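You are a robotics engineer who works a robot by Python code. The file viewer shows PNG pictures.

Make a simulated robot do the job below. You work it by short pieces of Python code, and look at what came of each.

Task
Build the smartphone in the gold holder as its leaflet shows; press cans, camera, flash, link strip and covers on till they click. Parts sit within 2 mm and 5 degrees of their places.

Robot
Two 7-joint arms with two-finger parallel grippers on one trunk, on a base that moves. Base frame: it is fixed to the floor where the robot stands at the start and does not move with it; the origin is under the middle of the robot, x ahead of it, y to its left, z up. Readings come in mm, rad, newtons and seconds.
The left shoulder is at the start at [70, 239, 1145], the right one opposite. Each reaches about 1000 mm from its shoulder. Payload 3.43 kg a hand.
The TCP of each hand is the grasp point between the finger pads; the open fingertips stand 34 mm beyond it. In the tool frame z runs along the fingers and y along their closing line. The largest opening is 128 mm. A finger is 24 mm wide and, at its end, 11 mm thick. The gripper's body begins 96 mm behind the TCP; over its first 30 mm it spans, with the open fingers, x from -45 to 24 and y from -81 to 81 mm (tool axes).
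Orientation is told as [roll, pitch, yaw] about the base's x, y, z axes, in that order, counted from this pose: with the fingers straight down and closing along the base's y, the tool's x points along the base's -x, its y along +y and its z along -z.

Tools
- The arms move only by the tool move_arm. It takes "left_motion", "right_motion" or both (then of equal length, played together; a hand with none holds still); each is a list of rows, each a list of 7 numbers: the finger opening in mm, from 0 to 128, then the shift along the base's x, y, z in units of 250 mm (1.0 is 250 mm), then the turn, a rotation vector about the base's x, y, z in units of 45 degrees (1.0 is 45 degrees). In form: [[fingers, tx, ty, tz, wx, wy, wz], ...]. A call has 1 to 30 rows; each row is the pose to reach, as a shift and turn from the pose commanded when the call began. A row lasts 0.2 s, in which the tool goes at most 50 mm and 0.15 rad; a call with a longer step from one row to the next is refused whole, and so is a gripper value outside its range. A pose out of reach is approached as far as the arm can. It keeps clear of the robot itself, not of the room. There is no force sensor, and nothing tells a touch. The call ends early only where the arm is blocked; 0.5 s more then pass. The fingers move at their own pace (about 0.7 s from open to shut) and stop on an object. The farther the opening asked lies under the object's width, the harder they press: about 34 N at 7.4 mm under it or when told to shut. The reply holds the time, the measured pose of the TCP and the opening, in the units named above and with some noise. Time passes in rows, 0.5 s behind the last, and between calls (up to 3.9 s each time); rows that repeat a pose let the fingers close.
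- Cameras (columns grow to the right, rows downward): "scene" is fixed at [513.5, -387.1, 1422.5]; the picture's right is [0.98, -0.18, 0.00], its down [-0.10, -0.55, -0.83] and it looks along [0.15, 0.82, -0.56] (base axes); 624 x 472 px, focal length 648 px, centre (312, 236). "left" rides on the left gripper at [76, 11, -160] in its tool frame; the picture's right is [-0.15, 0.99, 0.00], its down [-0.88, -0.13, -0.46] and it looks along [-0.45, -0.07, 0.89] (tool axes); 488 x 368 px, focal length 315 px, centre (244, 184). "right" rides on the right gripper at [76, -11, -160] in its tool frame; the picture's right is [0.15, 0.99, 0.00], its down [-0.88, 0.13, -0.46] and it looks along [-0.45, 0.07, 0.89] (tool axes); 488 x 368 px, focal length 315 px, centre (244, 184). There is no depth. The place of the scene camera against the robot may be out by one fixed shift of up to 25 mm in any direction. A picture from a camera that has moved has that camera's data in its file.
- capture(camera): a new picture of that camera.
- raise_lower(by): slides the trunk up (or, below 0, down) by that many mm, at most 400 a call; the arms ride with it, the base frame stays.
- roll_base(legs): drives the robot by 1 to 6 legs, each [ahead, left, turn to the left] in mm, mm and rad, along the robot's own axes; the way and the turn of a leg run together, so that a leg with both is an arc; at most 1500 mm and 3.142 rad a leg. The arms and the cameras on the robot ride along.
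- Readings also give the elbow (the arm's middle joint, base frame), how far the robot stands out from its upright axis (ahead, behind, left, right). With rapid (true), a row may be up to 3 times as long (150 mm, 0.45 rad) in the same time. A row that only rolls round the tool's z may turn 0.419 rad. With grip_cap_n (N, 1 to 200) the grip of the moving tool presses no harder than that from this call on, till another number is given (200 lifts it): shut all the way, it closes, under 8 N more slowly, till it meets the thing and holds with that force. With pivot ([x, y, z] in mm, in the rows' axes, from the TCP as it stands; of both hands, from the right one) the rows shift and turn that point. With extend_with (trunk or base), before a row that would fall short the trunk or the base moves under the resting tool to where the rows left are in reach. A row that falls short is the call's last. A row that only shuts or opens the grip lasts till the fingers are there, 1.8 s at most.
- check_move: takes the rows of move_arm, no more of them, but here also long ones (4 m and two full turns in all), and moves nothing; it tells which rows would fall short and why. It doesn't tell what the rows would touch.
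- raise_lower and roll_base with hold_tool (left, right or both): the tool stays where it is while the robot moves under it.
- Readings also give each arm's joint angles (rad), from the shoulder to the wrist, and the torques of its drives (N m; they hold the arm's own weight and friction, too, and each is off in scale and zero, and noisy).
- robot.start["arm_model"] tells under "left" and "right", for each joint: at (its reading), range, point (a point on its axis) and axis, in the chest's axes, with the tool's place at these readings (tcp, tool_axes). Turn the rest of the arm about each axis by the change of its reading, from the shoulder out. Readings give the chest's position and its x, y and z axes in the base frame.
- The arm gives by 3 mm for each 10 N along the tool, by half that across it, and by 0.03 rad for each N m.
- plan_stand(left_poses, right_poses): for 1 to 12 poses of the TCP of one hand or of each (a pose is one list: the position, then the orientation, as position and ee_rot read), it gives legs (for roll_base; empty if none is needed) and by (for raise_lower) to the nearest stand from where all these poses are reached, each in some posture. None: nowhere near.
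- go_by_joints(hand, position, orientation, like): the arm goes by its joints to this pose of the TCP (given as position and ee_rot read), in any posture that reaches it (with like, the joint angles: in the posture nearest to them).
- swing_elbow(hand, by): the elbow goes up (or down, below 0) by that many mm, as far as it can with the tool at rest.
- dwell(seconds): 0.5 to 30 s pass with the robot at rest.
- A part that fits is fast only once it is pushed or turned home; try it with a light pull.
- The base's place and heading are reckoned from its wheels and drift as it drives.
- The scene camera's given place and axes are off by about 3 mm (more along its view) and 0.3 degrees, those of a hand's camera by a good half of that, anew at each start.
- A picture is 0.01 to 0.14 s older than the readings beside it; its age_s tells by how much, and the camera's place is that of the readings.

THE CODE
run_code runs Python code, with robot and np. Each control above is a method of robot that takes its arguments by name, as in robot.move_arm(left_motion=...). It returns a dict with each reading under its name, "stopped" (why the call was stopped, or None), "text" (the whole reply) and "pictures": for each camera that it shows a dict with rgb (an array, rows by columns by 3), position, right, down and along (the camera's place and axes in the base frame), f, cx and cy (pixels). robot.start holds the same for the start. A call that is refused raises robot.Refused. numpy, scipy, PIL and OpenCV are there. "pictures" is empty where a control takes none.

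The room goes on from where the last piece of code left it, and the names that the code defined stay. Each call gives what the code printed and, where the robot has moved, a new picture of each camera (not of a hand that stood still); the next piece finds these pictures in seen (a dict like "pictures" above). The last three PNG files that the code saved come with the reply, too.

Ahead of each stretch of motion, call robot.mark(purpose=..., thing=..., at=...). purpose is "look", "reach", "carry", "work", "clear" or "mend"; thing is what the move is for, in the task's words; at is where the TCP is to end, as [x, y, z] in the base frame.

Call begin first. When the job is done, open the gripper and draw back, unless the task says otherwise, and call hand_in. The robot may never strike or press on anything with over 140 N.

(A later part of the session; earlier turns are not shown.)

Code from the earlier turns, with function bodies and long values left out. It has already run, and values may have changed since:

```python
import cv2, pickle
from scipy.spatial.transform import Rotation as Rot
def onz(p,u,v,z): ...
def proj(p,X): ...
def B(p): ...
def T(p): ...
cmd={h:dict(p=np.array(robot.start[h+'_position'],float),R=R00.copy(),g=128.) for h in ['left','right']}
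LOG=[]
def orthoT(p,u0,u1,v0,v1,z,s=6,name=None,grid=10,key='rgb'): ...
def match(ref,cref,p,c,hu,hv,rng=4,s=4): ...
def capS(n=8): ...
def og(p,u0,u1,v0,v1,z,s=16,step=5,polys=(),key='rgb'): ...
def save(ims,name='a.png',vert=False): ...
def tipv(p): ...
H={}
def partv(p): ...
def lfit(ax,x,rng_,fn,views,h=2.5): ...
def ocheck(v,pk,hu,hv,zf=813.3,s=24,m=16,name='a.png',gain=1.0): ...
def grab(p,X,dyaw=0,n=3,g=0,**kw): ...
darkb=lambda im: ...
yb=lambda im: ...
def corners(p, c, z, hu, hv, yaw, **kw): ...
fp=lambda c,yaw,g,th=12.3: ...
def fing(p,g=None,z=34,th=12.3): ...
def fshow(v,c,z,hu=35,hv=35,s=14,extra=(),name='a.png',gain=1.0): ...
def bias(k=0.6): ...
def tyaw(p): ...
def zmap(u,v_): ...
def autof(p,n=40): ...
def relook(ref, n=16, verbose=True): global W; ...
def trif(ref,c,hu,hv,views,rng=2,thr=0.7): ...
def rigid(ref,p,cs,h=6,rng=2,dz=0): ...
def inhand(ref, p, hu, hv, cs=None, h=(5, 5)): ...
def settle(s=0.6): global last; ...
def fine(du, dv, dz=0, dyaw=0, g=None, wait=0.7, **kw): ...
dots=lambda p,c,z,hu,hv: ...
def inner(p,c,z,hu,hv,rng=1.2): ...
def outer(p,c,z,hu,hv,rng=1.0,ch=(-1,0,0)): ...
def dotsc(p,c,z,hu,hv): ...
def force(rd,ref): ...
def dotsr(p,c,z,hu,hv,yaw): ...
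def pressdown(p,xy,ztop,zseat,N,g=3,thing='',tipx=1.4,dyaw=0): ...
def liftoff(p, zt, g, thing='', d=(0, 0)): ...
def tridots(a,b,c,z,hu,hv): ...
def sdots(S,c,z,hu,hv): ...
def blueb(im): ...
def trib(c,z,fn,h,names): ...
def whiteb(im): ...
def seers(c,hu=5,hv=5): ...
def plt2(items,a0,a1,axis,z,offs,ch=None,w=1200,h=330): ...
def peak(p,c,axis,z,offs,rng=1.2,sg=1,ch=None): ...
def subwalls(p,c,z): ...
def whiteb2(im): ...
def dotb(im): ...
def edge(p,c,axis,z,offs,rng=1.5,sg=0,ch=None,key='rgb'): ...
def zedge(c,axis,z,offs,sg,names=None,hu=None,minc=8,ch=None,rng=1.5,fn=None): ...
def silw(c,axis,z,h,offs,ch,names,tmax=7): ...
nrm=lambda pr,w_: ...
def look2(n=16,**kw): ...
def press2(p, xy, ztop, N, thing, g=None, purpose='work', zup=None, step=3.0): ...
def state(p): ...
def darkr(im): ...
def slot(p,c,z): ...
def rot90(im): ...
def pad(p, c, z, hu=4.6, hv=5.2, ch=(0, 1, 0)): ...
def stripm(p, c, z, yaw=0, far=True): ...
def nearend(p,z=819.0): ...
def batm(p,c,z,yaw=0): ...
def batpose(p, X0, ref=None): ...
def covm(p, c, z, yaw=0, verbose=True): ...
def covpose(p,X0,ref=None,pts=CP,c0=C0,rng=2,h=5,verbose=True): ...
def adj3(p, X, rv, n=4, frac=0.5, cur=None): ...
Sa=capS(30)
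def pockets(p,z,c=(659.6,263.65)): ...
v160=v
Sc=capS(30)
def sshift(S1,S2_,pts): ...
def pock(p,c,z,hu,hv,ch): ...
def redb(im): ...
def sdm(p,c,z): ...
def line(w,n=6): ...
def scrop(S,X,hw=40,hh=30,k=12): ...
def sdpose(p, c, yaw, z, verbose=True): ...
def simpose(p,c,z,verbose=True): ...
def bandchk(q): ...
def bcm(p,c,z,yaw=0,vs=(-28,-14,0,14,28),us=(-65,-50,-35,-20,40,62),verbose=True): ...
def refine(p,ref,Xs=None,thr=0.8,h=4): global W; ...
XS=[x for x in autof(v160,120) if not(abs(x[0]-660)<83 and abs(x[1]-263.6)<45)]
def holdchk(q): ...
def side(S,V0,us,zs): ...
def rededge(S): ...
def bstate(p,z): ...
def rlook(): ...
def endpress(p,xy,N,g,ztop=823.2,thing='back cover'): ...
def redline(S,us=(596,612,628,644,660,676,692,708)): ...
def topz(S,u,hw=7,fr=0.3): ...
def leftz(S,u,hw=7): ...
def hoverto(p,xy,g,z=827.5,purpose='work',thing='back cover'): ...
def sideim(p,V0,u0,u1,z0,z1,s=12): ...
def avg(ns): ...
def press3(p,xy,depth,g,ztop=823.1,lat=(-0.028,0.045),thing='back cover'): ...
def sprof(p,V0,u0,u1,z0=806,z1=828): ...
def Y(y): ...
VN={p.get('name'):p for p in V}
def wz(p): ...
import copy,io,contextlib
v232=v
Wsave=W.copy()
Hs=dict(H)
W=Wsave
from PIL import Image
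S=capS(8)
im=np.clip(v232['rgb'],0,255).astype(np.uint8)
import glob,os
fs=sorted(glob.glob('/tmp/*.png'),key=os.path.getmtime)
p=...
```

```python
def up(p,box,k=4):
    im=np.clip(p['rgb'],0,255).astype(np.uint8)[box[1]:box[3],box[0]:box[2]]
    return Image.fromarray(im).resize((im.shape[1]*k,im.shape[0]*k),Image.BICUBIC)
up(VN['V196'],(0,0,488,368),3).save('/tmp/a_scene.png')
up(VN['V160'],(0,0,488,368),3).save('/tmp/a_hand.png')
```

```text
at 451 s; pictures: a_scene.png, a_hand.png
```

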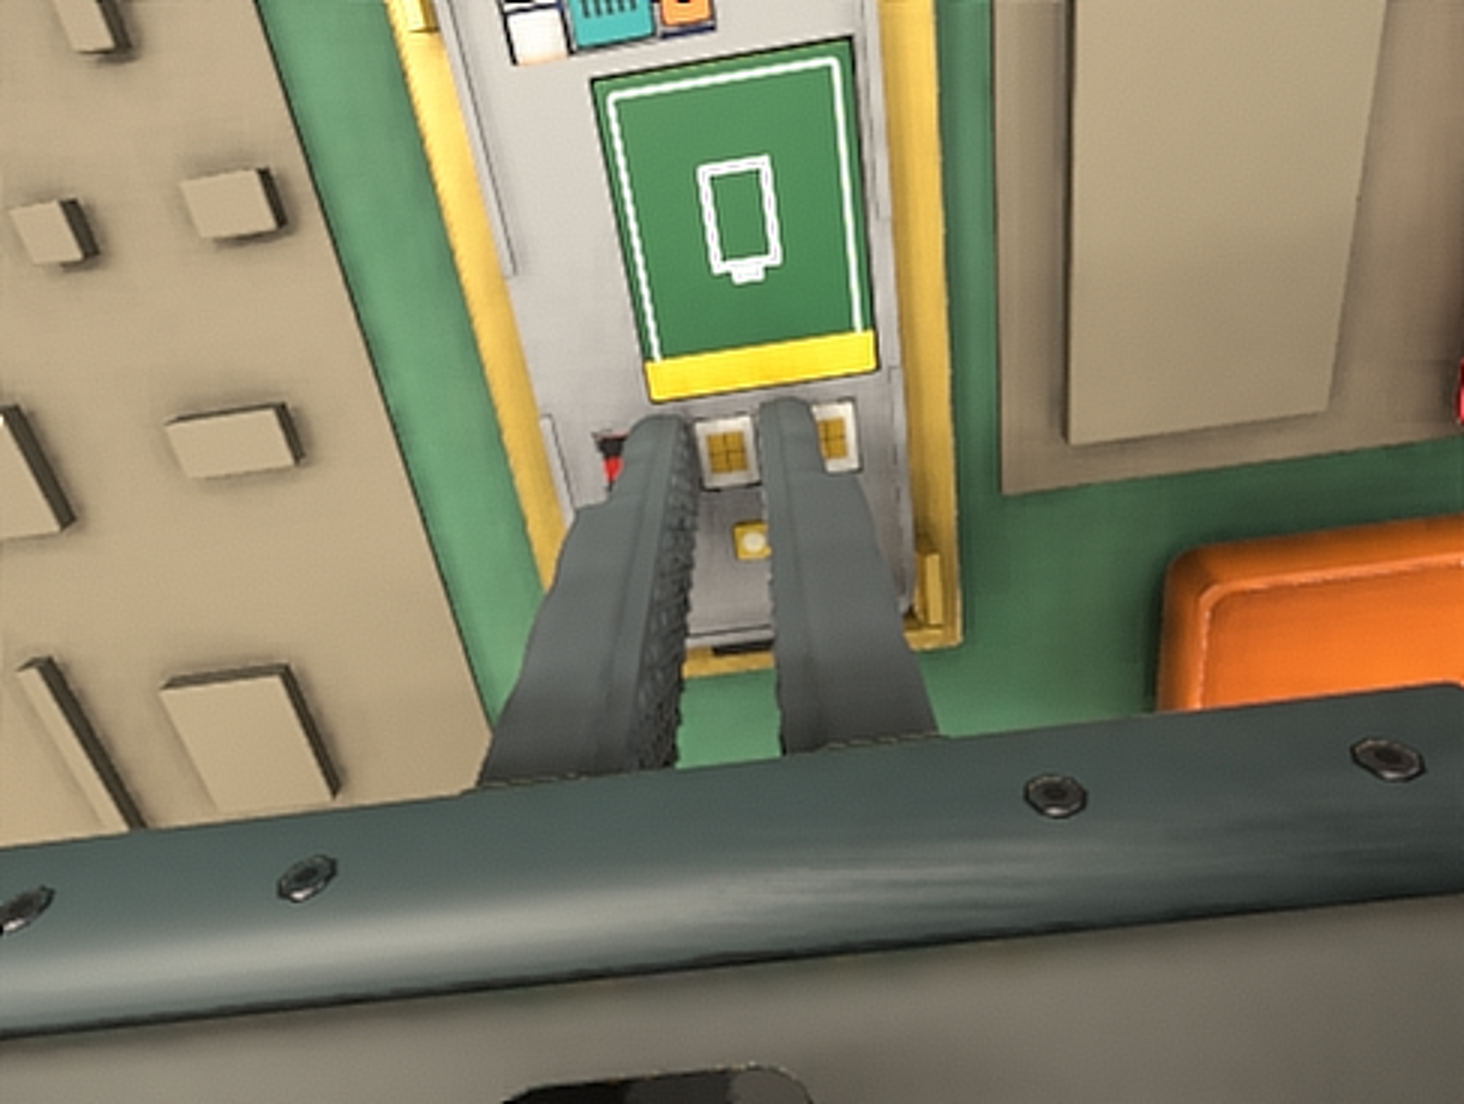

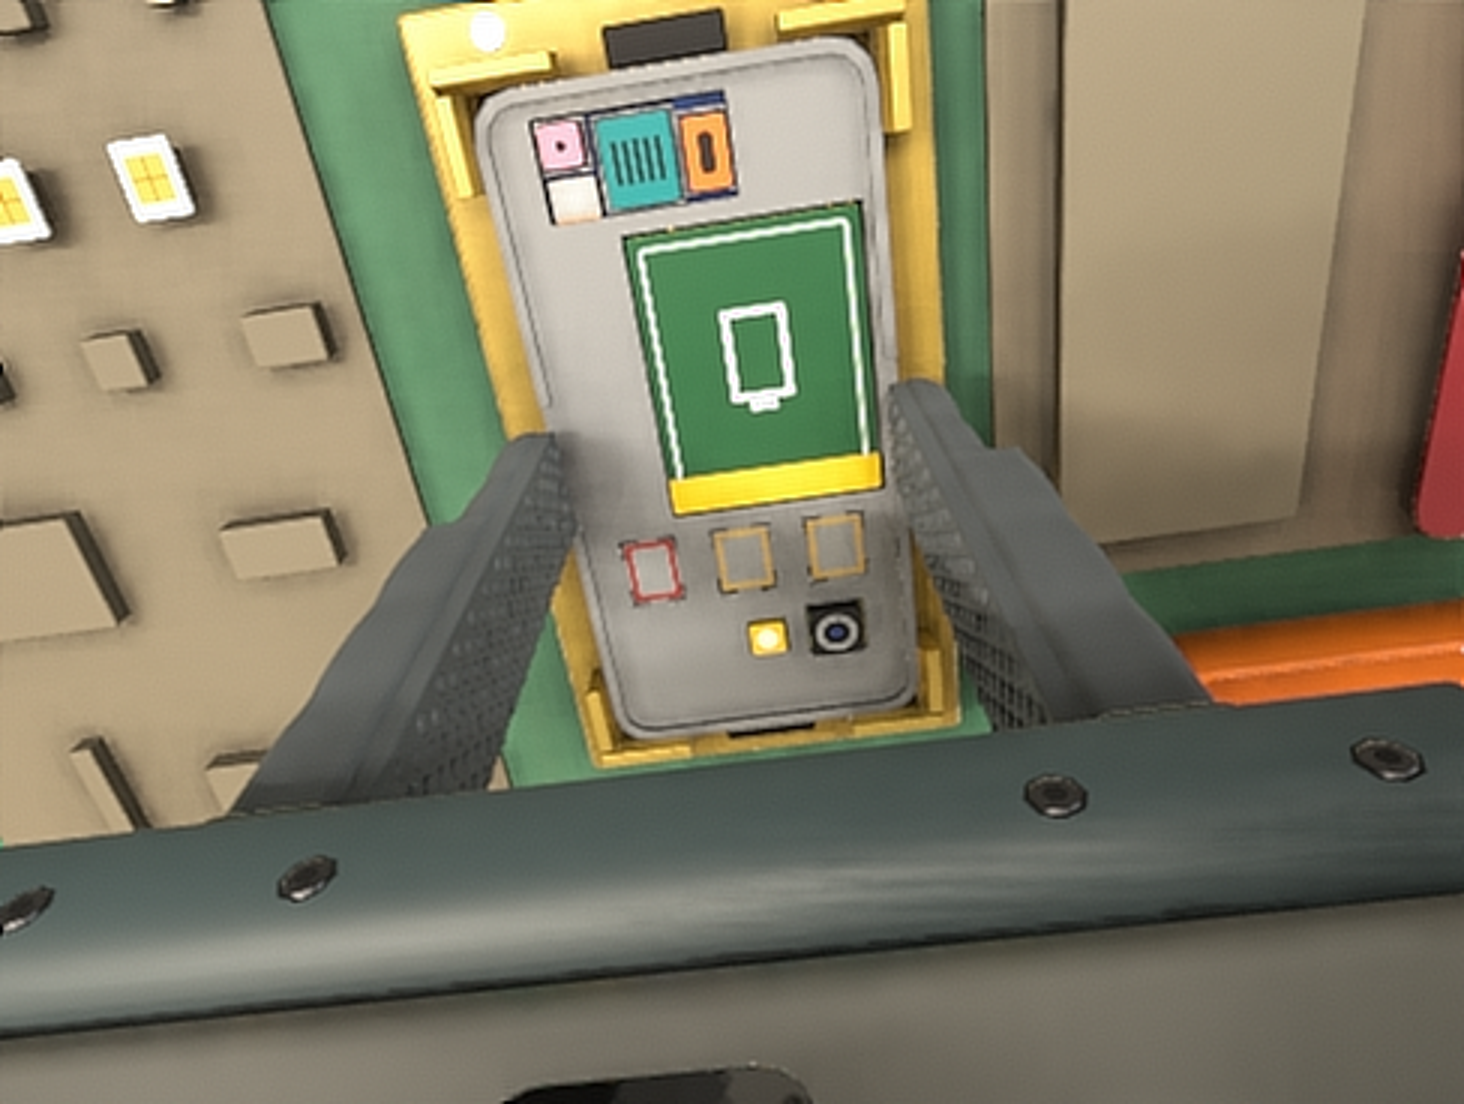

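```python
L=[]
for k,v in list(globals().items()):
    if isinstance(v,dict) and 'rgb' in v and isinstance(v.get('r'),dict):
        L.append((v['r'].get('t',0),k,v['rgb'].shape[1]))
L.sort()
print([(round(t,1),k) for t,k,w in L if w==624 and t>300])
print([(round(t,1),k) for t,k,w in L if w!=624 and t>330 and k[0]=='v'])
save([og(VN['V196'],676,720,228,298,820.3,s=16),og(VN['V160'],676,720,228,298,819.3,s=16)],'a.png',vert=True)
```

```text
[]
[]
at 451 s; pictures: a.png
```

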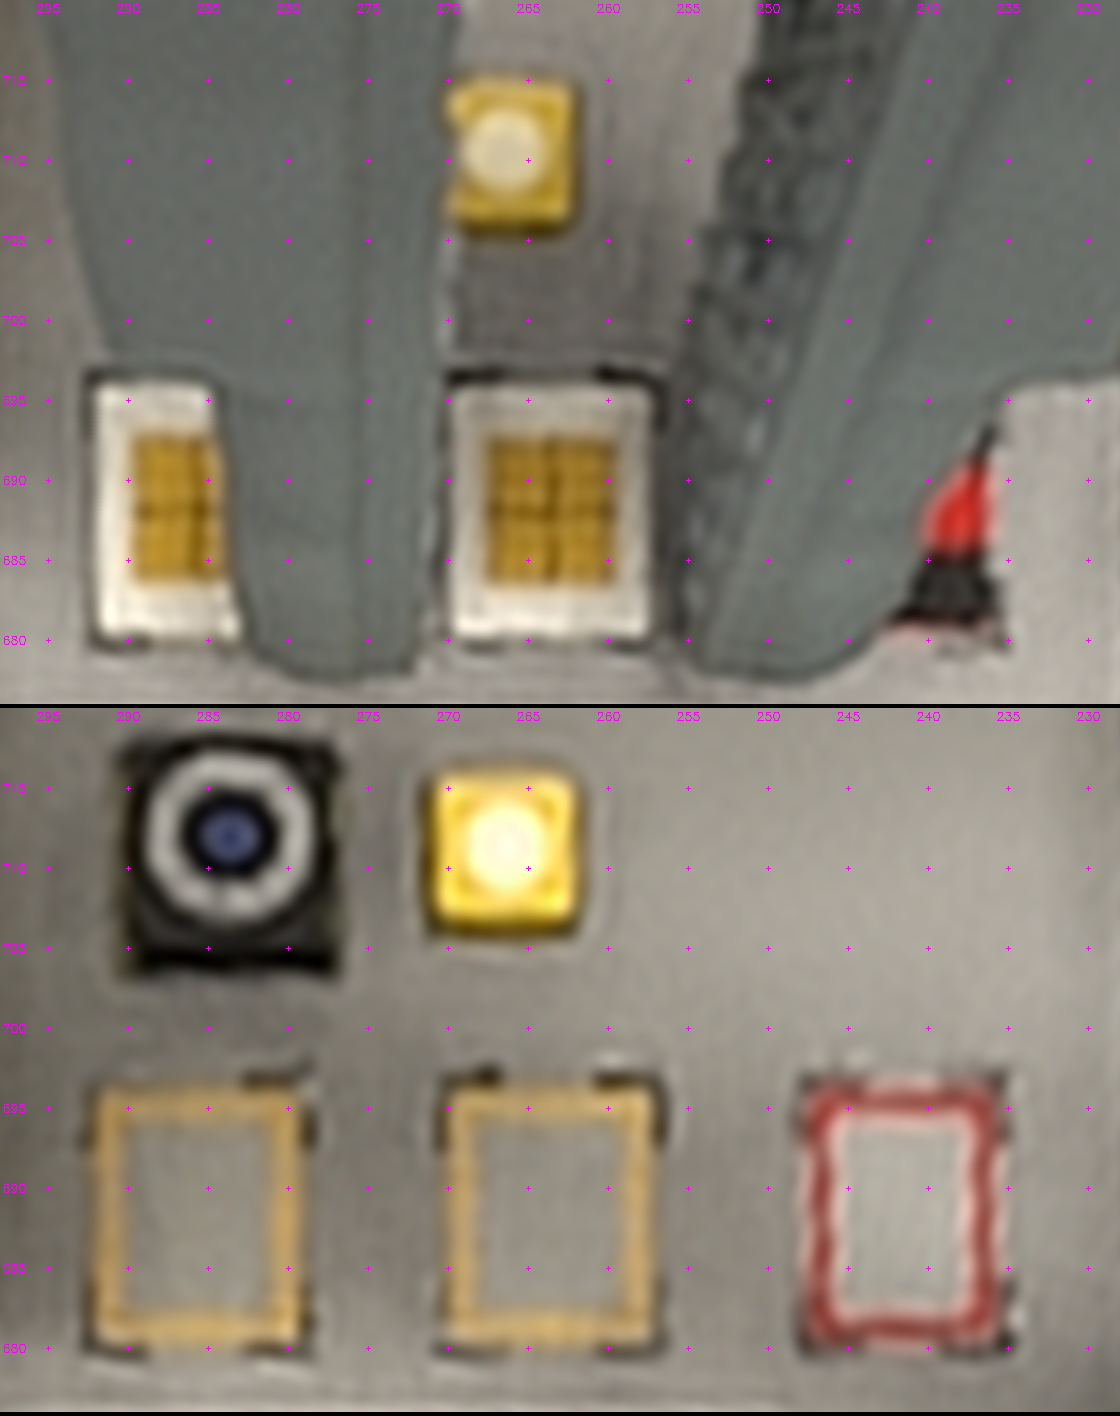

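```python
def rdtip(r):
    R=Rot.from_euler('xyz',r['left_ee_rot']).as_matrix()@np.diag([-1,1,-1.])
    return T(np.array(r['left_position'])+R@np.array([0,0,34.]))
for i,l in enumerate(LOG):
    r=l['r']
    if i>=140:
        c=l['cmd']['left'];ct=T(c['p']+c['R']@np.array([0,0,34.]));mt=rdtip(r)
        print(i,'t%.1f'%r['t'],'g %.1f/%.1f'%(c['g'],r['left_finger_gap']),'cmd',np.round(ct,1),'meas',np.round(mt,1),'dz %.1f'%(mt[2]-ct[2]),r['stopped'] or '')
```

```text
140 t277.7 g 0.0/47.4 cmd [647.2 276.4 819.7] meas [646.1 274.3 820.9] dz 1.2 
141 t278.9 g 0.0/47.4 cmd [647.1 275.5 818.9] meas [646.1 274.2 820.7] dz 1.8 
142 t280.8 g 0.0/47.3 cmd [647.1 275.8 821.1] meas [645.3 274.4 821.4] dz 0.3 
143 t282.3 g 0.0/47.4 cmd [647.6 275.9 819.5] meas [646.3 273.7 820.4] dz 0.9 
144 t283.4 g 54.0/53.9 cmd [647.6 275.9 819.5] meas [648.  271.9 819.9] dz 0.4 
145 t286.0 g 84.0/83.7 cmd [638.8 372.7 818. ] meas [637.  371.1 817.5] dz -0.5 
146 t289.1 g 0.0/77.0 cmd [639.1 372.7 807.9] meas [638.  371.4 808.5] dz 0.6 
147 t291.8 g 0.0/77.0 cmd [662.  266.  826.5] meas [660.2 264.  829. ] dz 2.5 
148 t293.6 g 0.0/77.0 cmd [662.3 266.1 821.1] meas [661.8 263.  821. ] dz -0.1 
149 t295.0 g 0.0/77.0 cmd [662.  266.2 817.8] meas [660.6 263.8 818.2] dz 0.4 
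150 t296.6 g 83.0/82.3 cmd [662.  266.2 817.8] meas [659.4 265.6 816.9] dz -0.9 
151 t300.6 g 70.5/70.4 cmd [663.1 266.1 801.1] meas [662.  262.6 819.8] dz 18.7 
152 t302.2 g 70.5/70.8 cmd [663.1 266.1 826.1] meas [661.  263.8 826.5] dz 0.4 
153 t305.3 g 17.0/17.1 cmd [591.6  92.7 815.8] meas [590.5  87.6 817.9] dz 2.1 
154 t308.1 g 0.0/0.5 cmd [591.4  93.9 808.7] meas [590.4  86.  813. ] dz 4.4 
155 t310.5 g 0.0/0.5 cmd [591.9  88.7 827.7] meas [590.4  87.4 828.6] dz 0.9 
156 t313.6 g 0.0/0.5 cmd [628.1 168.5 825.3] meas [626.2 166.3 826.6] dz 1.3 
157 t316.1 g 0.0/0.5 cmd [628.1 166.7 816.4] meas [627.6 164.2 818. ] dz 1.6 
158 t317.6 g 0.0/0.5 cmd [628.1 166.5 813.7] meas [627.2 164.3 814.6] dz 0.9 
159 t318.8 g 0.0/0.5 cmd [628.  166.5 812.8] meas [625.7 163.8 813.8] dz 1.0 
160 t321.0 g 28.0/28.2 cmd [628.  166.5 812.8] meas [625.7 163.7 813.9] dz 1.1 
161 t325.2 g 22.0/22.1 cmd [626.9 170.8 814.8] meas [625.6 168.8 815.5] dz 0.7 
162 t326.9 g 22.0/22.1 cmd [626.7 171.  809.2] meas [624.6 168.2 809.9] dz 0.7 
163 t328.9 g 0.0/0.0 cmd [626.7 171.  809.2] meas [624.8 168.3 809.9] dz 0.7 
164 t331.9 g 17.0/17.2 cmd [599.9 185.9 811.7] meas [599.3 183.4 812.8] dz 1.1 
165 t333.9 g 17.0/17.2 cmd [599.9 186.  801.1] meas [598.3 184.7 803. ] dz 1.9 
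166 t335.5 g 9.0/7.4 cmd [599.9 186.  801.1] meas [598.1 183.9 804.5] dz 3.4 
167 t337.6 g 9.0/10.6 cmd [599.9 186.  813.1] meas [599.5 183.2 813.7] dz 0.6 
168 t343.7 g 9.0/10.6 cmd [702.1 244.  826.5] meas [702.1 241.5 828. ] dz 1.5 
169 t345.3 g 9.0/10.6 cmd [702.2 244.2 822.1] meas [700.5 241.7 824. ] dz 1.9 
170 t346.3 g 9.0/10.6 cmd [701.8 244.5 821.8] meas [700.4 241.9 823.6] dz 1.8 
171 t347.5 g 15.0/14.6 cmd [701.7 244.6 821.8] meas [700.1 241.9 824.1] dz 2.3 
172 t350.3 g 18.0/17.7 cmd [591.5 156.9 814.3] meas [590.7 154.4 814.9] dz 0.6 
173 t352.0 g 18.0/17.7 cmd [591.2 156.6 808.5] meas [590.2 153.6 809.5] dz 1.0 
174 t353.3 g 10.0/11.8 cmd [591.2 156.4 807.9] meas [590.4 153.9 807.7] dz -0.2 
175 t356.4 g 10.0/11.8 cmd [691.8 288.2 826.5] meas [691.2 285.1 827.6] dz 1.1 
176 t357.9 g 10.0/11.8 cmd [691.8 288.5 821.6] meas [690.  285.4 823.1] dz 1.5 
177 t359.3 g 10.0/11.8 cmd [692.2 288.9 821.1] meas [690.3 286.7 822.6] dz 1.5 
178 t360.3 g 10.0/11.8 cmd [692.  288.5 821.3] meas [690.2 286.6 822.6] dz 1.3 
179 t361.4 g 17.0/16.5 cmd [692.  288.5 821.3] meas [690.6 285.6 821.6] dz 0.3 
180 t364.6 g 18.0/17.7 cmd [591.2 124.5 814.3] meas [588.7 119.6 816.3] dz 2.0 
181 t366.5 g 18.0/17.7 cmd [591.1 125.5 807.6] meas [590.1 122.2 809.1] dz 1.5 
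182 t368.1 g 10.0/11.6 cmd [591.1 125.5 807.6] meas [590.2 121.7 808.6] dz 1.0 
183 t371.4 g 10.0/11.6 cmd [691.7 266.5 825.5] meas [691.1 263.4 825.9] dz 0.4 
184 t372.7 g 10.0/11.6 cmd [692.  266.2 821.4] meas [691.  265.2 823.3] dz 1.9 
185 t373.8 g 10.0/11.6 cmd [691.8 266.  820.7] meas [690.6 265.1 822.1] dz 1.4 
186 t374.9 g 16.0/15.8 cmd [691.9 266.  820.8] meas [690.8 264.8 822.1] dz 1.3 
187 t378.1 g 85.0/85.4 cmd [639.1 469.4 824.2] meas [638.4 468.2 824.8] dz 0.6 
188 t380.4 g 85.0/85.4 cmd [638.7 469.6 807.7] meas [637.9 465.9 809.4] dz 1.7 
189 t382.3 g 74.5/77.4 cmd [638.7 469.6 807.7] meas [637.6 466.1 809.4] dz 1.7 
190 t385.8 g 74.5/77.4 cmd [663.5 265.7 827.4] meas [662.8 262.9 828. ] dz 0.6 
191 t387.6 g 74.5/77.4 cmd [663.4 265.7 820.2] meas [663.  264.2 822.3] dz 2.1 
192 t389.0 g 74.5/77.4 cmd [663. 266. 819.] meas [663.1 264.  821.9] dz 2.9 
193 t390.2 g 83.5/83.4 cmd [663. 266. 819.] meas [662.1 262.2 820.4] dz 1.4 
194 t394.8 g 30.0/29.6 cmd [662.8 266.9 802.9] meas [662.5 263.8 822.9] dz 20.0 
195 t396.4 g 30.0/29.6 cmd [662.8 266.9 793.7] meas [662.6 263.8 822.7] dz 29.0 
196 t399.7 g 85.0/84.8 cmd [662.2 266.7 820.1] meas [662.9 264.3 820.4] dz 0.3 
197 t401.0 g 74.5/77.8 cmd [662.2 266.7 820.1] meas [661.4 263.7 819.5] dz -0.6 
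198 t402.2 g 74.5/77.8 cmd [662.2 266.7 823.1] meas [661.3 263.8 819.5] dz -3.6 
199 t403.7 g 74.5/77.4 cmd [663.6 266.1 821. ] meas [662.4 263.3 821.7] dz 0.7 
200 t404.9 g 74.5/77.4 cmd [663.5 266.2 819.3] meas [662.5 263.9 820.7] dz 1.4 
201 t405.9 g 74.5/77.4 cmd [664.  266.2 819.3] meas [663.1 263.5 820.8] dz 1.5 
202 t407.0 g 83.5/83.7 cmd [664.  266.2 819.3] meas [662.3 264.5 820.3] dz 1.0 
203 t410.9 g 42.0/41.4 cmd [606.8 266.5 796.2] meas [605.3 264.1 824.8] dz 28.6 
204 t416.1 g 54.0/54.3 cmd [719.  266.5 796.2] meas [717.5 263.7 823.4] dz 27.2 
205 t419.0 g 42.0/41.5 cmd [643.2 266.6 827.8] meas [641.7 264.5 830. ] dz 2.2 
206 t423.7 g 42.0/41.5 cmd [661.3 267.7 782.9] meas [662.7 262.6 824.3] dz 41.4 stopped in row 17 (left hand): the arm was blocked; the commanded pose is now the measured one
207 t426.5 g 85.0/85.1 cmd [662.3 266.3 820.2] meas [660.2 264.2 820.6] dz 0.4 
208 t428.3 g 74.5/77.2 cmd [662.3 266.3 820.9] meas [660.7 263.7 821.8] dz 0.9 
209 t429.3 g 74.5/77.2 cmd [662.3 266.3 822.2] meas [660.7 263.8 821.8] dz -0.4 
210 t430.4 g 74.5/77.2 cmd [662.3 266.3 823.2] meas [660.8 263.8 821.8] dz -1.4 
211 t431.5 g 74.5/77.2 cmd [662.3 266.3 824.2] meas [661.7 262.9 824.1] dz -0.1 
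212 t434.2 g 74.5/77.2 cmd [661.8 266.4 825.1] meas [660.4 263.1 824.7] dz -0.4 
213 t436.0 g 74.5/77.2 cmd [661.8 266.2 820.6] meas [661.4 263.5 821.9] dz 1.3 
214 t438.5 g 56.0/56.7 cmd [662.  266.3 827.1] meas [659.  264.2 826.5] dz -0.6 
215 t441.7 g 56.0/56.2 cmd [661.8 267.7 799. ] meas [661.9 263.7 822.9] dz 23.9 
216 t444.5 g 85.0/85.5 cmd [661.9 266.3 820.9] meas [662.  263.5 820.5] dz -0.4 
217 t446.6 g 74.5/77.6 cmd [661.9 266.3 820.9] meas [659.5 263.6 820.5] dz -0.4 
218 t447.8 g 74.5/77.6 cmd [661.9 266.3 822.2] meas [660.4 262.8 821.9] dz -0.3 
219 t450.3 g 74.5/77.6 cmd [662.3 266.2 824.6] meas [661.9 264.6 824.3] dz -0.3
at 451 s; pictures: none, as the robot has not moved
```

```python
names=['V159','V160','V176','V177','V179','V183','V186','V189','V193','V196']
for n in names: print(n,np.round(T(VN[n]['position']),1))
save([og(VN[n],578,742,218,308,819.3,s=5,step=20) for n in ['V160','V176','V183','V196']],'a.png')
```

```text
V159 [ 584.7  275.1 1013.6]
V160 [ 585.6  273.8 1020.3]
V176 [ 624.6  254.2 1021. ]
V177 [ 625.3  254.3 1016.9]
V179 [ 625.3  254.6 1017.3]
V183 [ 614.   297.5 1021.6]
V186 [ 613.5  297.8 1016.6]
V189 [ 613.9  298.  1015.9]
V193 [ 613.2  276.7 1019.4]
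V196 [ 614.3  275.6 1015.9]
at 451 s; pictures: a.png
```

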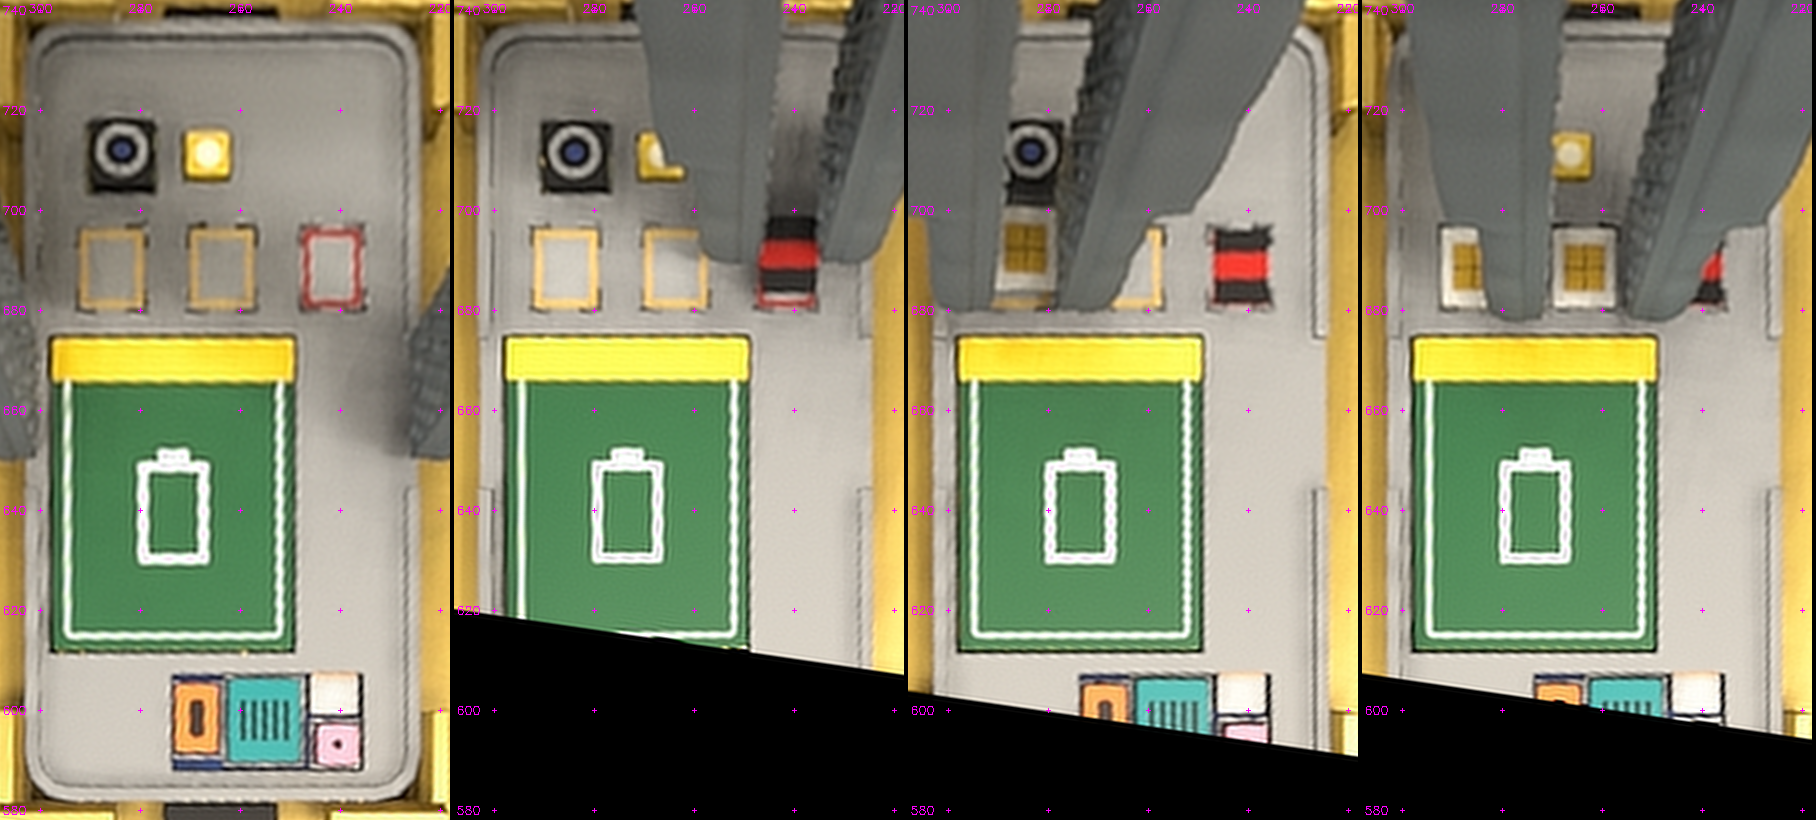

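```python
L=[]
for k,v in list(globals().items()):
    if isinstance(v,dict) and 'rgb' in v and hasattr(v['rgb'],'shape') and v['rgb'].shape[1]==624:
        r=v.get('r',{})
        try: t=np.round(rdtip(r),0).tolist()
        except Exception as e: t=None
        L.append((k,t))
print(L)
```

```text
[('S', None), ('S0', None), ('Sp', None), ('S1', None), ('S1f', None), ('S2', None), ('S4', None), ('Sd', None), ('S3', None), ('Sa', None), ('Sb', None), ('Sc', None), ('Sq', None), ('S_', None), ('Sr', None), ('St', None), ('Su', None), ('Sv', None), ('Sw', None), ('Sx', None), ('Sy', None), ('Sz', None), ('Sr2', None), ('St2', None), ('Su2', None), ('Sa2', None), ('Sz2', None), ('Sh', None)]
at 451 s; pictures: none, as the robot has not moved
```

```python
ims=[]
for k,_ in L:
    v=globals()[k];c=np.clip(v['rgb'][230:320,210:360],0,255).astype(np.uint8);c=cv2.resize(c,None,fx=2,fy=2,interpolation=cv2.INTER_CUBIC)
    cv2.putText(c,k,(3,15),0,0.6,(255,255,0),2);ims.append(c)
while len(ims)%6: ims.append(ims[0]*0)
Image.fromarray(np.vstack([np.hstack(ims[i:i+6]) for i in range(0,len(ims),6)])).save('a.png')
import json
f=sorted(glob.glob('pics/*_scene.json'),key=lambda s:int(os.path.basename(s).split('_')[0]))
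print(len(f),f[-1],open(f[-1]).read()[:600])
```

```text
1276 pics/5407_scene.json {"position": [513.5, -387.1, 1422.5], "right": [0.9834, -0.1812, 0.0], "down": [-0.1009, -0.5478, -0.8305], "along": [0.1505, 0.8167, -0.5571], "f": 648.4, "cx": 312.0, "cy": 236.0, "age_s": 0.053}
at 451 s; pictures: a.png
```

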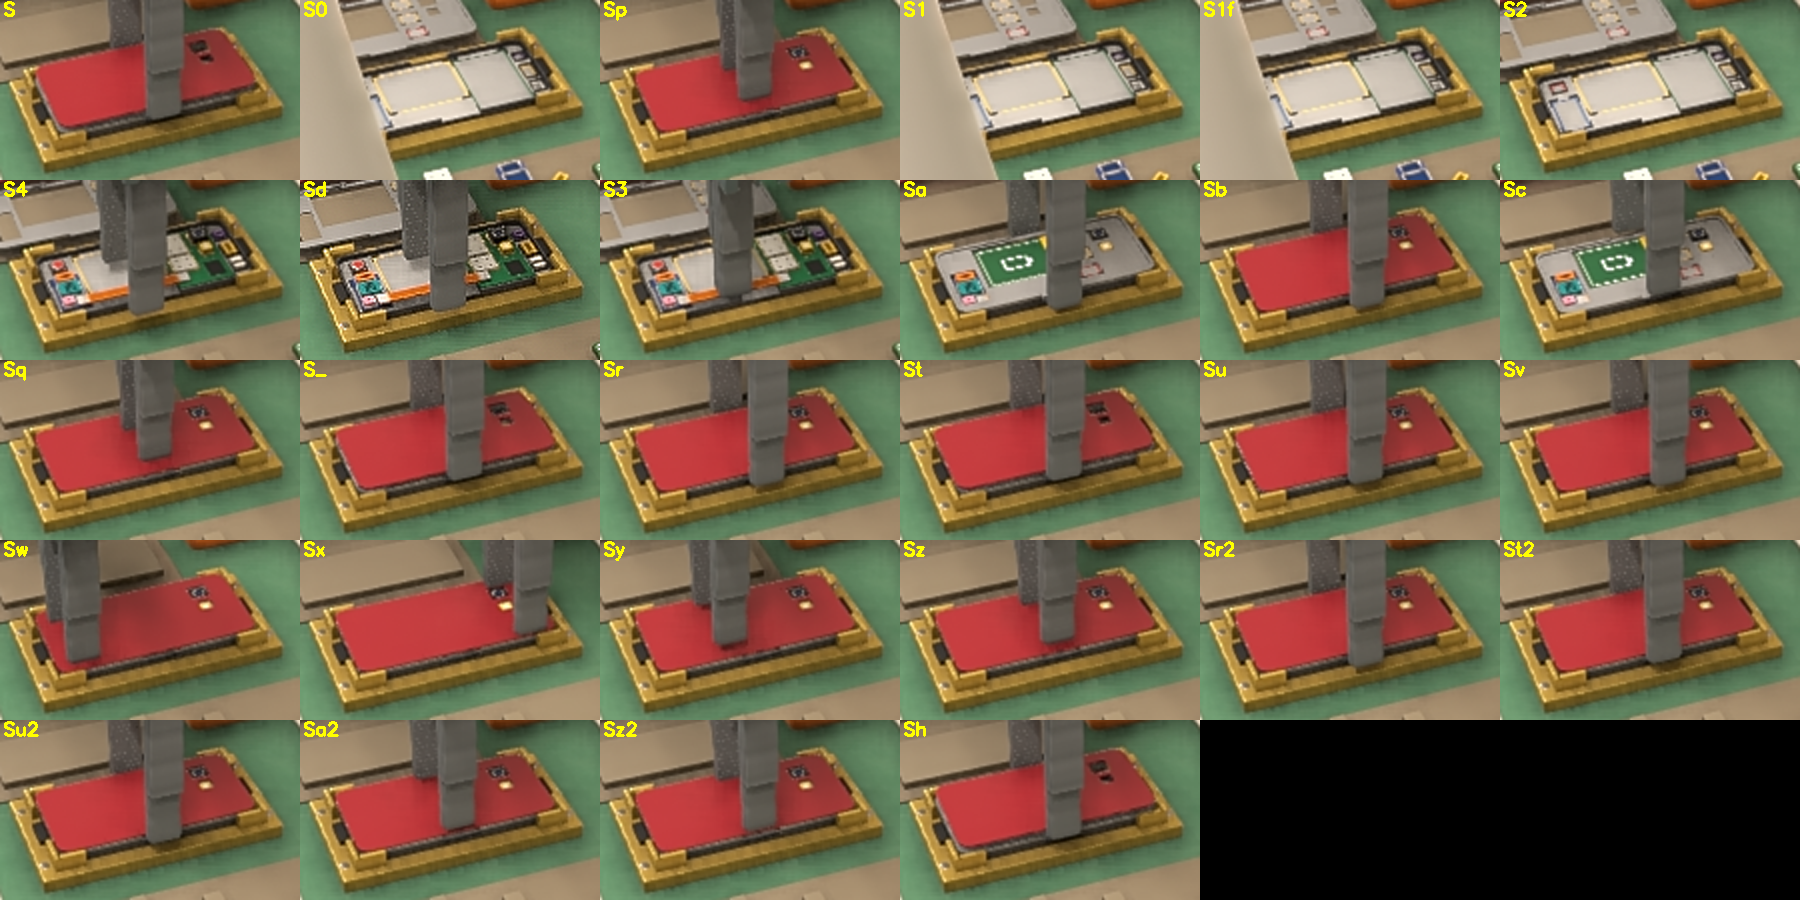

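```python
def hgt(Sc_,ref,c,hu,hv,zs=np.arange(814,826,0.1),s=3,blur=0.9):
    sc=[]
    for z in zs:
        # keep the same physical feature in the reference picture
        X=T(onz(ref,*proj(ref,B(np.array([c[0],c[1],819.3]))),z))
        a=orthoT(ref,X[0]-hu,X[0]+hu+1e-6,X[1]-hv,X[1]+hv+1e-6,z,s,grid=None).astype(np.float32)
        b=orthoT(Sc_,X[0]-hu,X[0]+hu+1e-6,X[1]-hv,X[1]+hv+1e-6,z,s,grid=None).astype(np.float32)
        a=cv2.GaussianBlur(a,(0,0),sigmaX=blur*s,sigmaY=blur*s*0.6)
        a=a-a.mean((0,1));b=b-b.mean((0,1))
        sc.append((a*b).sum()/np.sqrt((a*a).sum()*(b*b).sum()))
    sc=np.array(sc);return round(float(zs[sc.argmax()]),2),round(float(sc.max()),2)
for nm,c,hu,hv in [('batt logo',(641,273.5),14,11),('batt line near',(616,273),5,14),('speaker',(598,255),5,5),('usb',(598.5,268.7),6,3),('mic',(593,240.5),3.5,3.5),('plug',(602.5,241),4,4),('cam',(712,283.5),5,5),('flash',(711,266.5),6,6),('red outline',(688.3,241.5),10,8),('sim outl',(688.3,263.5),10,8)]:
    print(nm,hgt(Sc,v160,c,hu,hv),hgt(Sa,v160,c,hu,hv))
save([og(Sc,578,742,218,308,819.3,s=5,step=20),og(v160,578,742,218,308,819.3,s=5,step=20),og(Sa,578,742,218,308,819.3,s=5,step=20)],'a.png')
```

```text
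batt logo (818.7, 0.89) (818.7, 0.89)
batt line near (818.8, 0.87) (819.3, 0.83)
speaker (818.1, 0.46) (818.1, 0.46)
usb (820.4, 0.83) (820.4, 0.83)
mic (820.4, 0.69) (820.4, 0.63)
plug (817.7, 0.83) (818.1, 0.72)
cam (822.5, 0.66) (822.5, 0.63)
flash (821.6, 0.91) (821.3, 0.92)
red outline (819.5, 0.83) (820.8, 0.84)
sim outl (819.8, 0.1) (820.9, 0.04)
at 451 s; pictures: a.png
```

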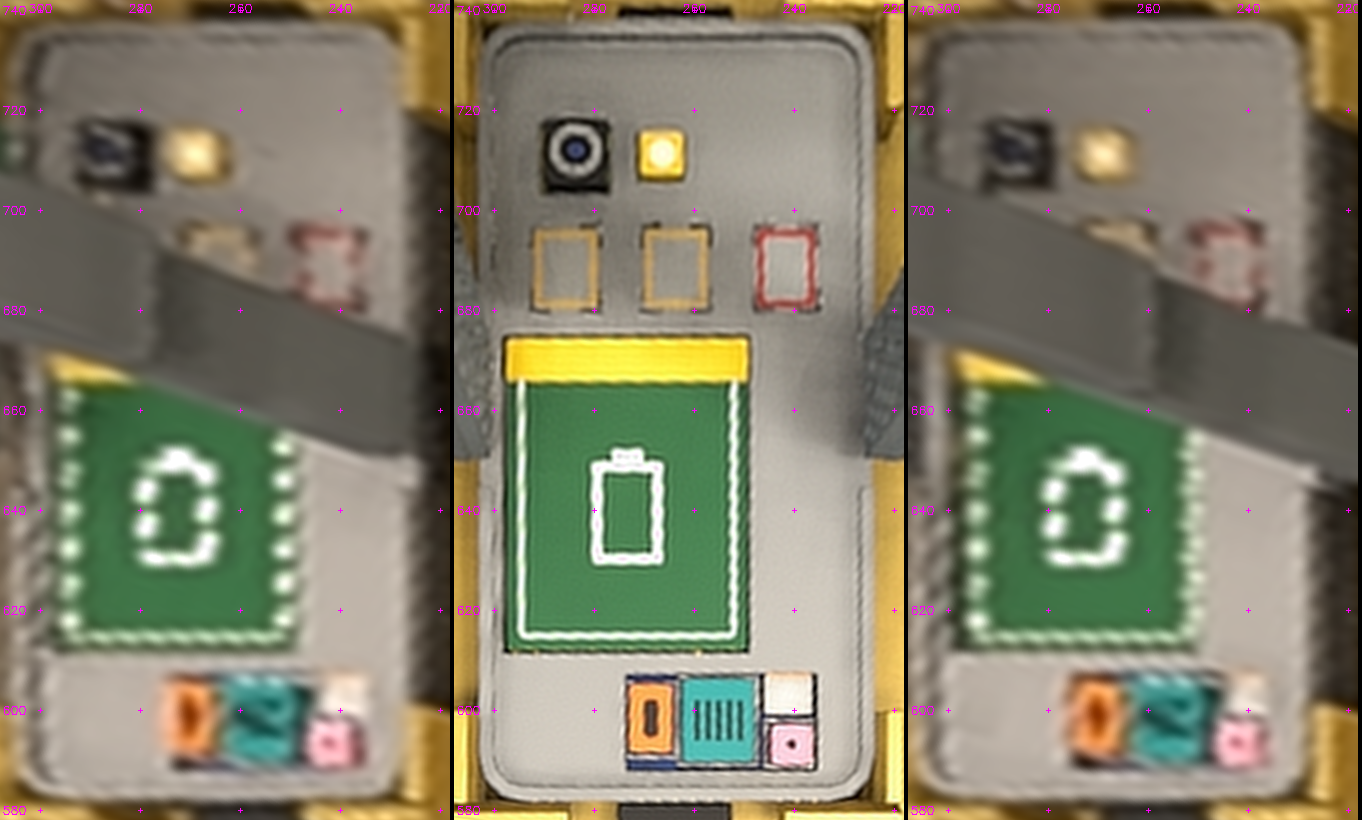

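```python
save([og(v160,700,722,258,294,821.5,s=24,step=2),og(VN['V227'],700,722,258,294,821.5,s=24,step=2)],'a.png')
save([og(VN['V216'],700,722,258,294,821.5,s=24,step=2),og(VN['V204'],700,722,258,294,821.5,s=24,step=2)],'b.png')
save([og(v232,700,722,258,294,827.2,s=24,step=2),og(VN['V197'],676,698,461,497,810.5,s=24,step=2)],'c.png')
```

```text
at 451 s; pictures: a.png, b.png, c.png
```

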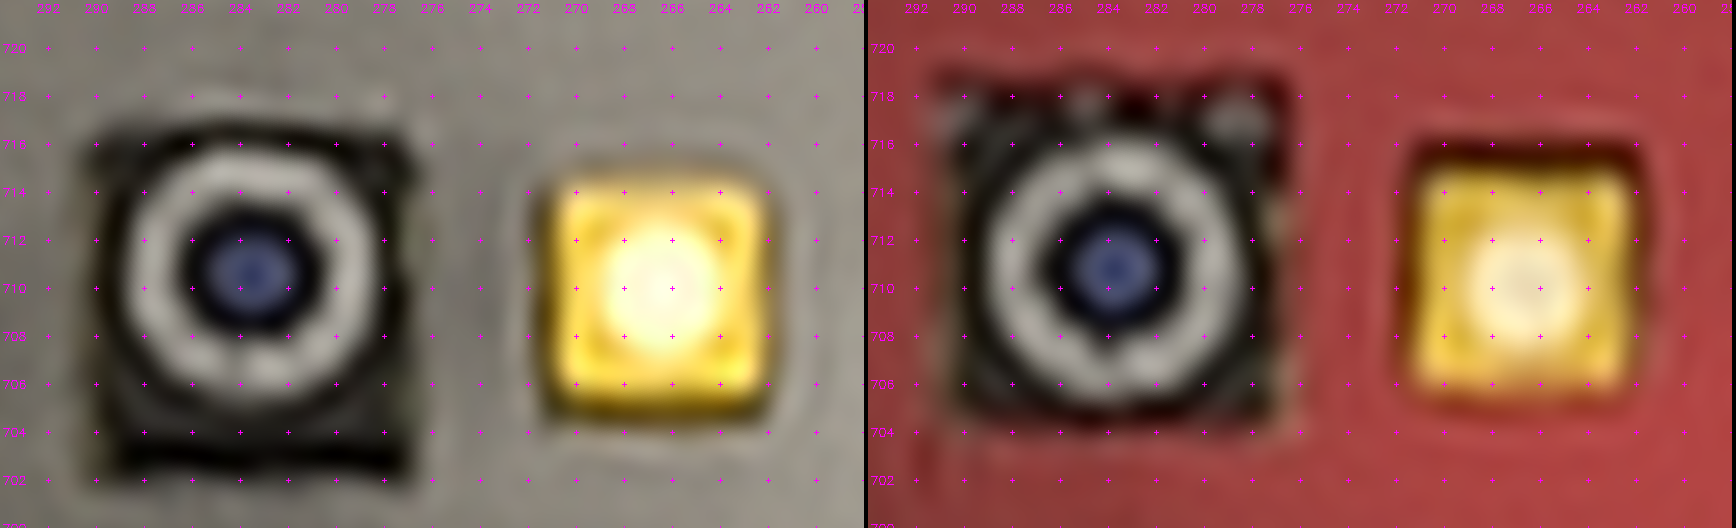

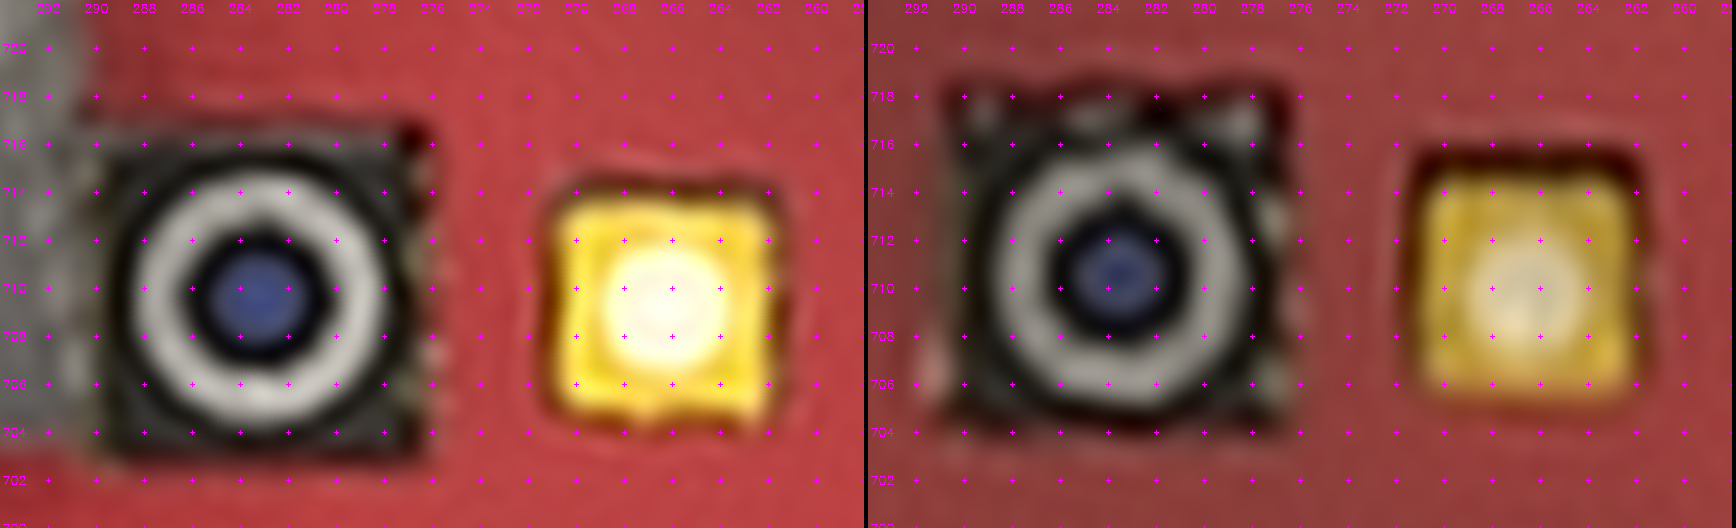

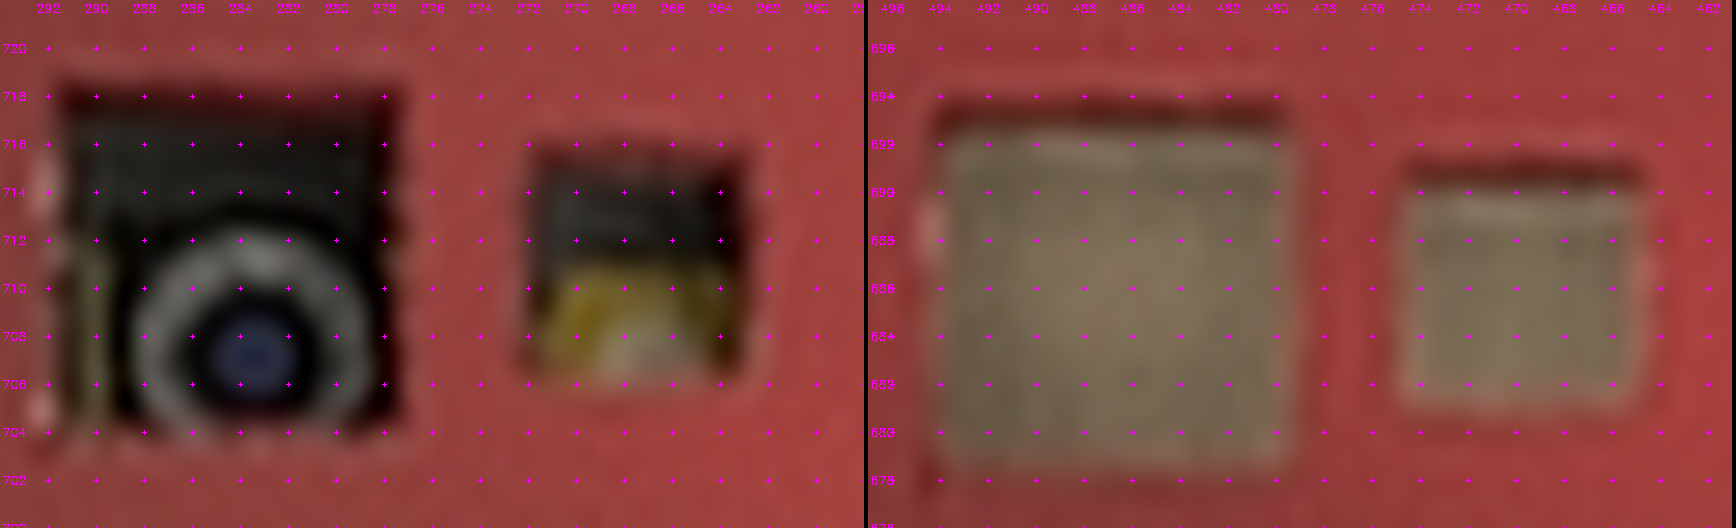

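```python
fs=[s.replace('.json','.png') for s in f]
prev=None;groups=[]
for s in fs[-520:]:
    if not os.path.exists(s): continue
    im=np.array(Image.open(s).convert('RGB')).astype(np.float32);g=cv2.GaussianBlur(im,(0,0),2);g=g/g.mean()
    if prev is None or np.percentile(np.abs(g-prev),99.7)>0.09: groups.append([])
    groups[-1].append(s);prev=g
print([(os.path.basename(g[0]).split('_')[0],len(g)) for g in groups])
ims=[]
for gi,g in enumerate(groups):
    c=np.mean([np.array(Image.open(s).convert('RGB'))[230:320,210:360] for s in g],0).astype(np.uint8)
    c=np.ascontiguousarray(c);cv2.putText(c,'%d n%d'%(gi,len(g)),(3,12),0,0.45,(255,255,0),1);ims.append(c)
while len(ims)%12: ims.append(ims[0]*0)
Image.fromarray(np.vstack([np.hstack(ims[i:i+12]) for i in range(0,len(ims),12)])).save('a.png')
```

```text
[('4401', 13), ('4432', 25), ('4493', 25), ('4536', 52), ('4659', 25), ('4702', 25), ('4785', 33), ('4836', 33), ('4887', 82), ('5041', 18), ('5095', 25), ('5138', 32), ('5188', 33), ('5239', 25), ('5300', 25), ('5343', 49)]
at 451 s; pictures: a.png
```

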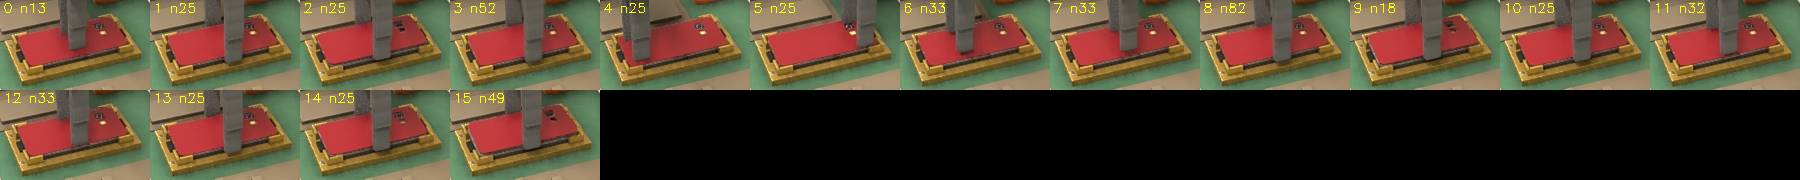

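```python
prev=None;groups=[]
for s in fs[-900:-520]:
    if not os.path.exists(s): continue
    im=np.array(Image.open(s).convert('RGB')).astype(np.float32);g=cv2.GaussianBlur(im,(0,0),2);g=g/g.mean()
    if prev is None or np.percentile(np.abs(g-prev),99.7)>0.09: groups.append([])
    groups[-1].append(s);prev=g
print([(os.path.basename(g[0]).split('_')[0],len(g)) for g in groups])
ims=[]
for gi,g in enumerate(groups):
    c=np.mean([np.array(Image.open(s).convert('RGB'))[230:320,210:360] for s in g],0).astype(np.uint8)
    c=np.ascontiguousarray(c);cv2.putText(c,'%d n%d'%(gi,len(g)),(3,12),0,0.45,(255,255,0),1);ims.append(c)
while len(ims)%12: ims.append(ims[0]*0)
Image.fromarray(np.vstack([np.hstack(ims[i:i+12]) for i in range(0,len(ims),12)])).save('a.png')
```

```text
[('2866', 3), ('2887', 31), ('2936', 1), ('2955', 1), ('2974', 1), ('2993', 5), ('3088', 1), ('3107', 1), ('3126', 1), ('3145', 1), ('3164', 32), ('3232', 31), ('3281', 31), ('3330', 1), ('3349', 25), ('3392', 25), ('3436', 39), ('3493', 13), ('3524', 2), ('3562', 1), ('3581', 1), ('3600', 1), ('3619', 17), ('3655', 1), ('3674', 2), ('3712', 1), ('3731', 1), ('3750', 3), ('3807', 1), ('3826', 2), ('3864', 1), ('3915', 4), ('3999', 1), ('4018', 2), ('4056', 1), ('4075', 3), ('4133', 1), ('4152', 2), ('4190', 1), ('4233', 1), ('4252', 1), ('4271', 25), ('4314', 25), ('4357', 36)]
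at 451 s; pictures: a.png
```

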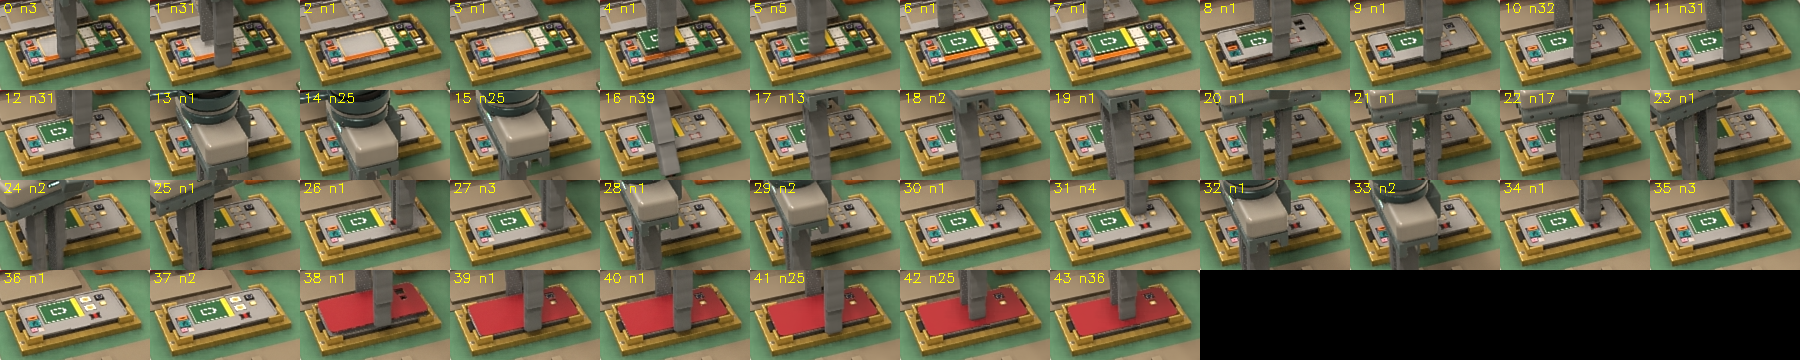

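```python
def mkS(files):
    p=dict(Sc);p['rgb']=np.mean([np.array(Image.open(s).convert('RGB')).astype(np.float32) for s in files],0).round().astype(np.uint8);return p
Scard=mkS(groups[36]+groups[37]);Snoc=mkS(groups[22]);print(groups[36]+groups[37])
save([og(Scard,670,722,226,300,820.3,s=12),og(VN['V196'],670,722,226,300,820.3,s=12)],'a.png')
im,P=scrop(Scard,(688,263,820),30,22,18);Image.fromarray(im).save('b.png')
im,P=scrop(Scard,(605,255,820),30,22,18);Image.fromarray(im).save('c.png')
```

```text
['pics/4133_scene.png', 'pics/4152_scene.png', 'pics/4171_scene.png']
at 451 s; pictures: a.png, b.png, c.png
```

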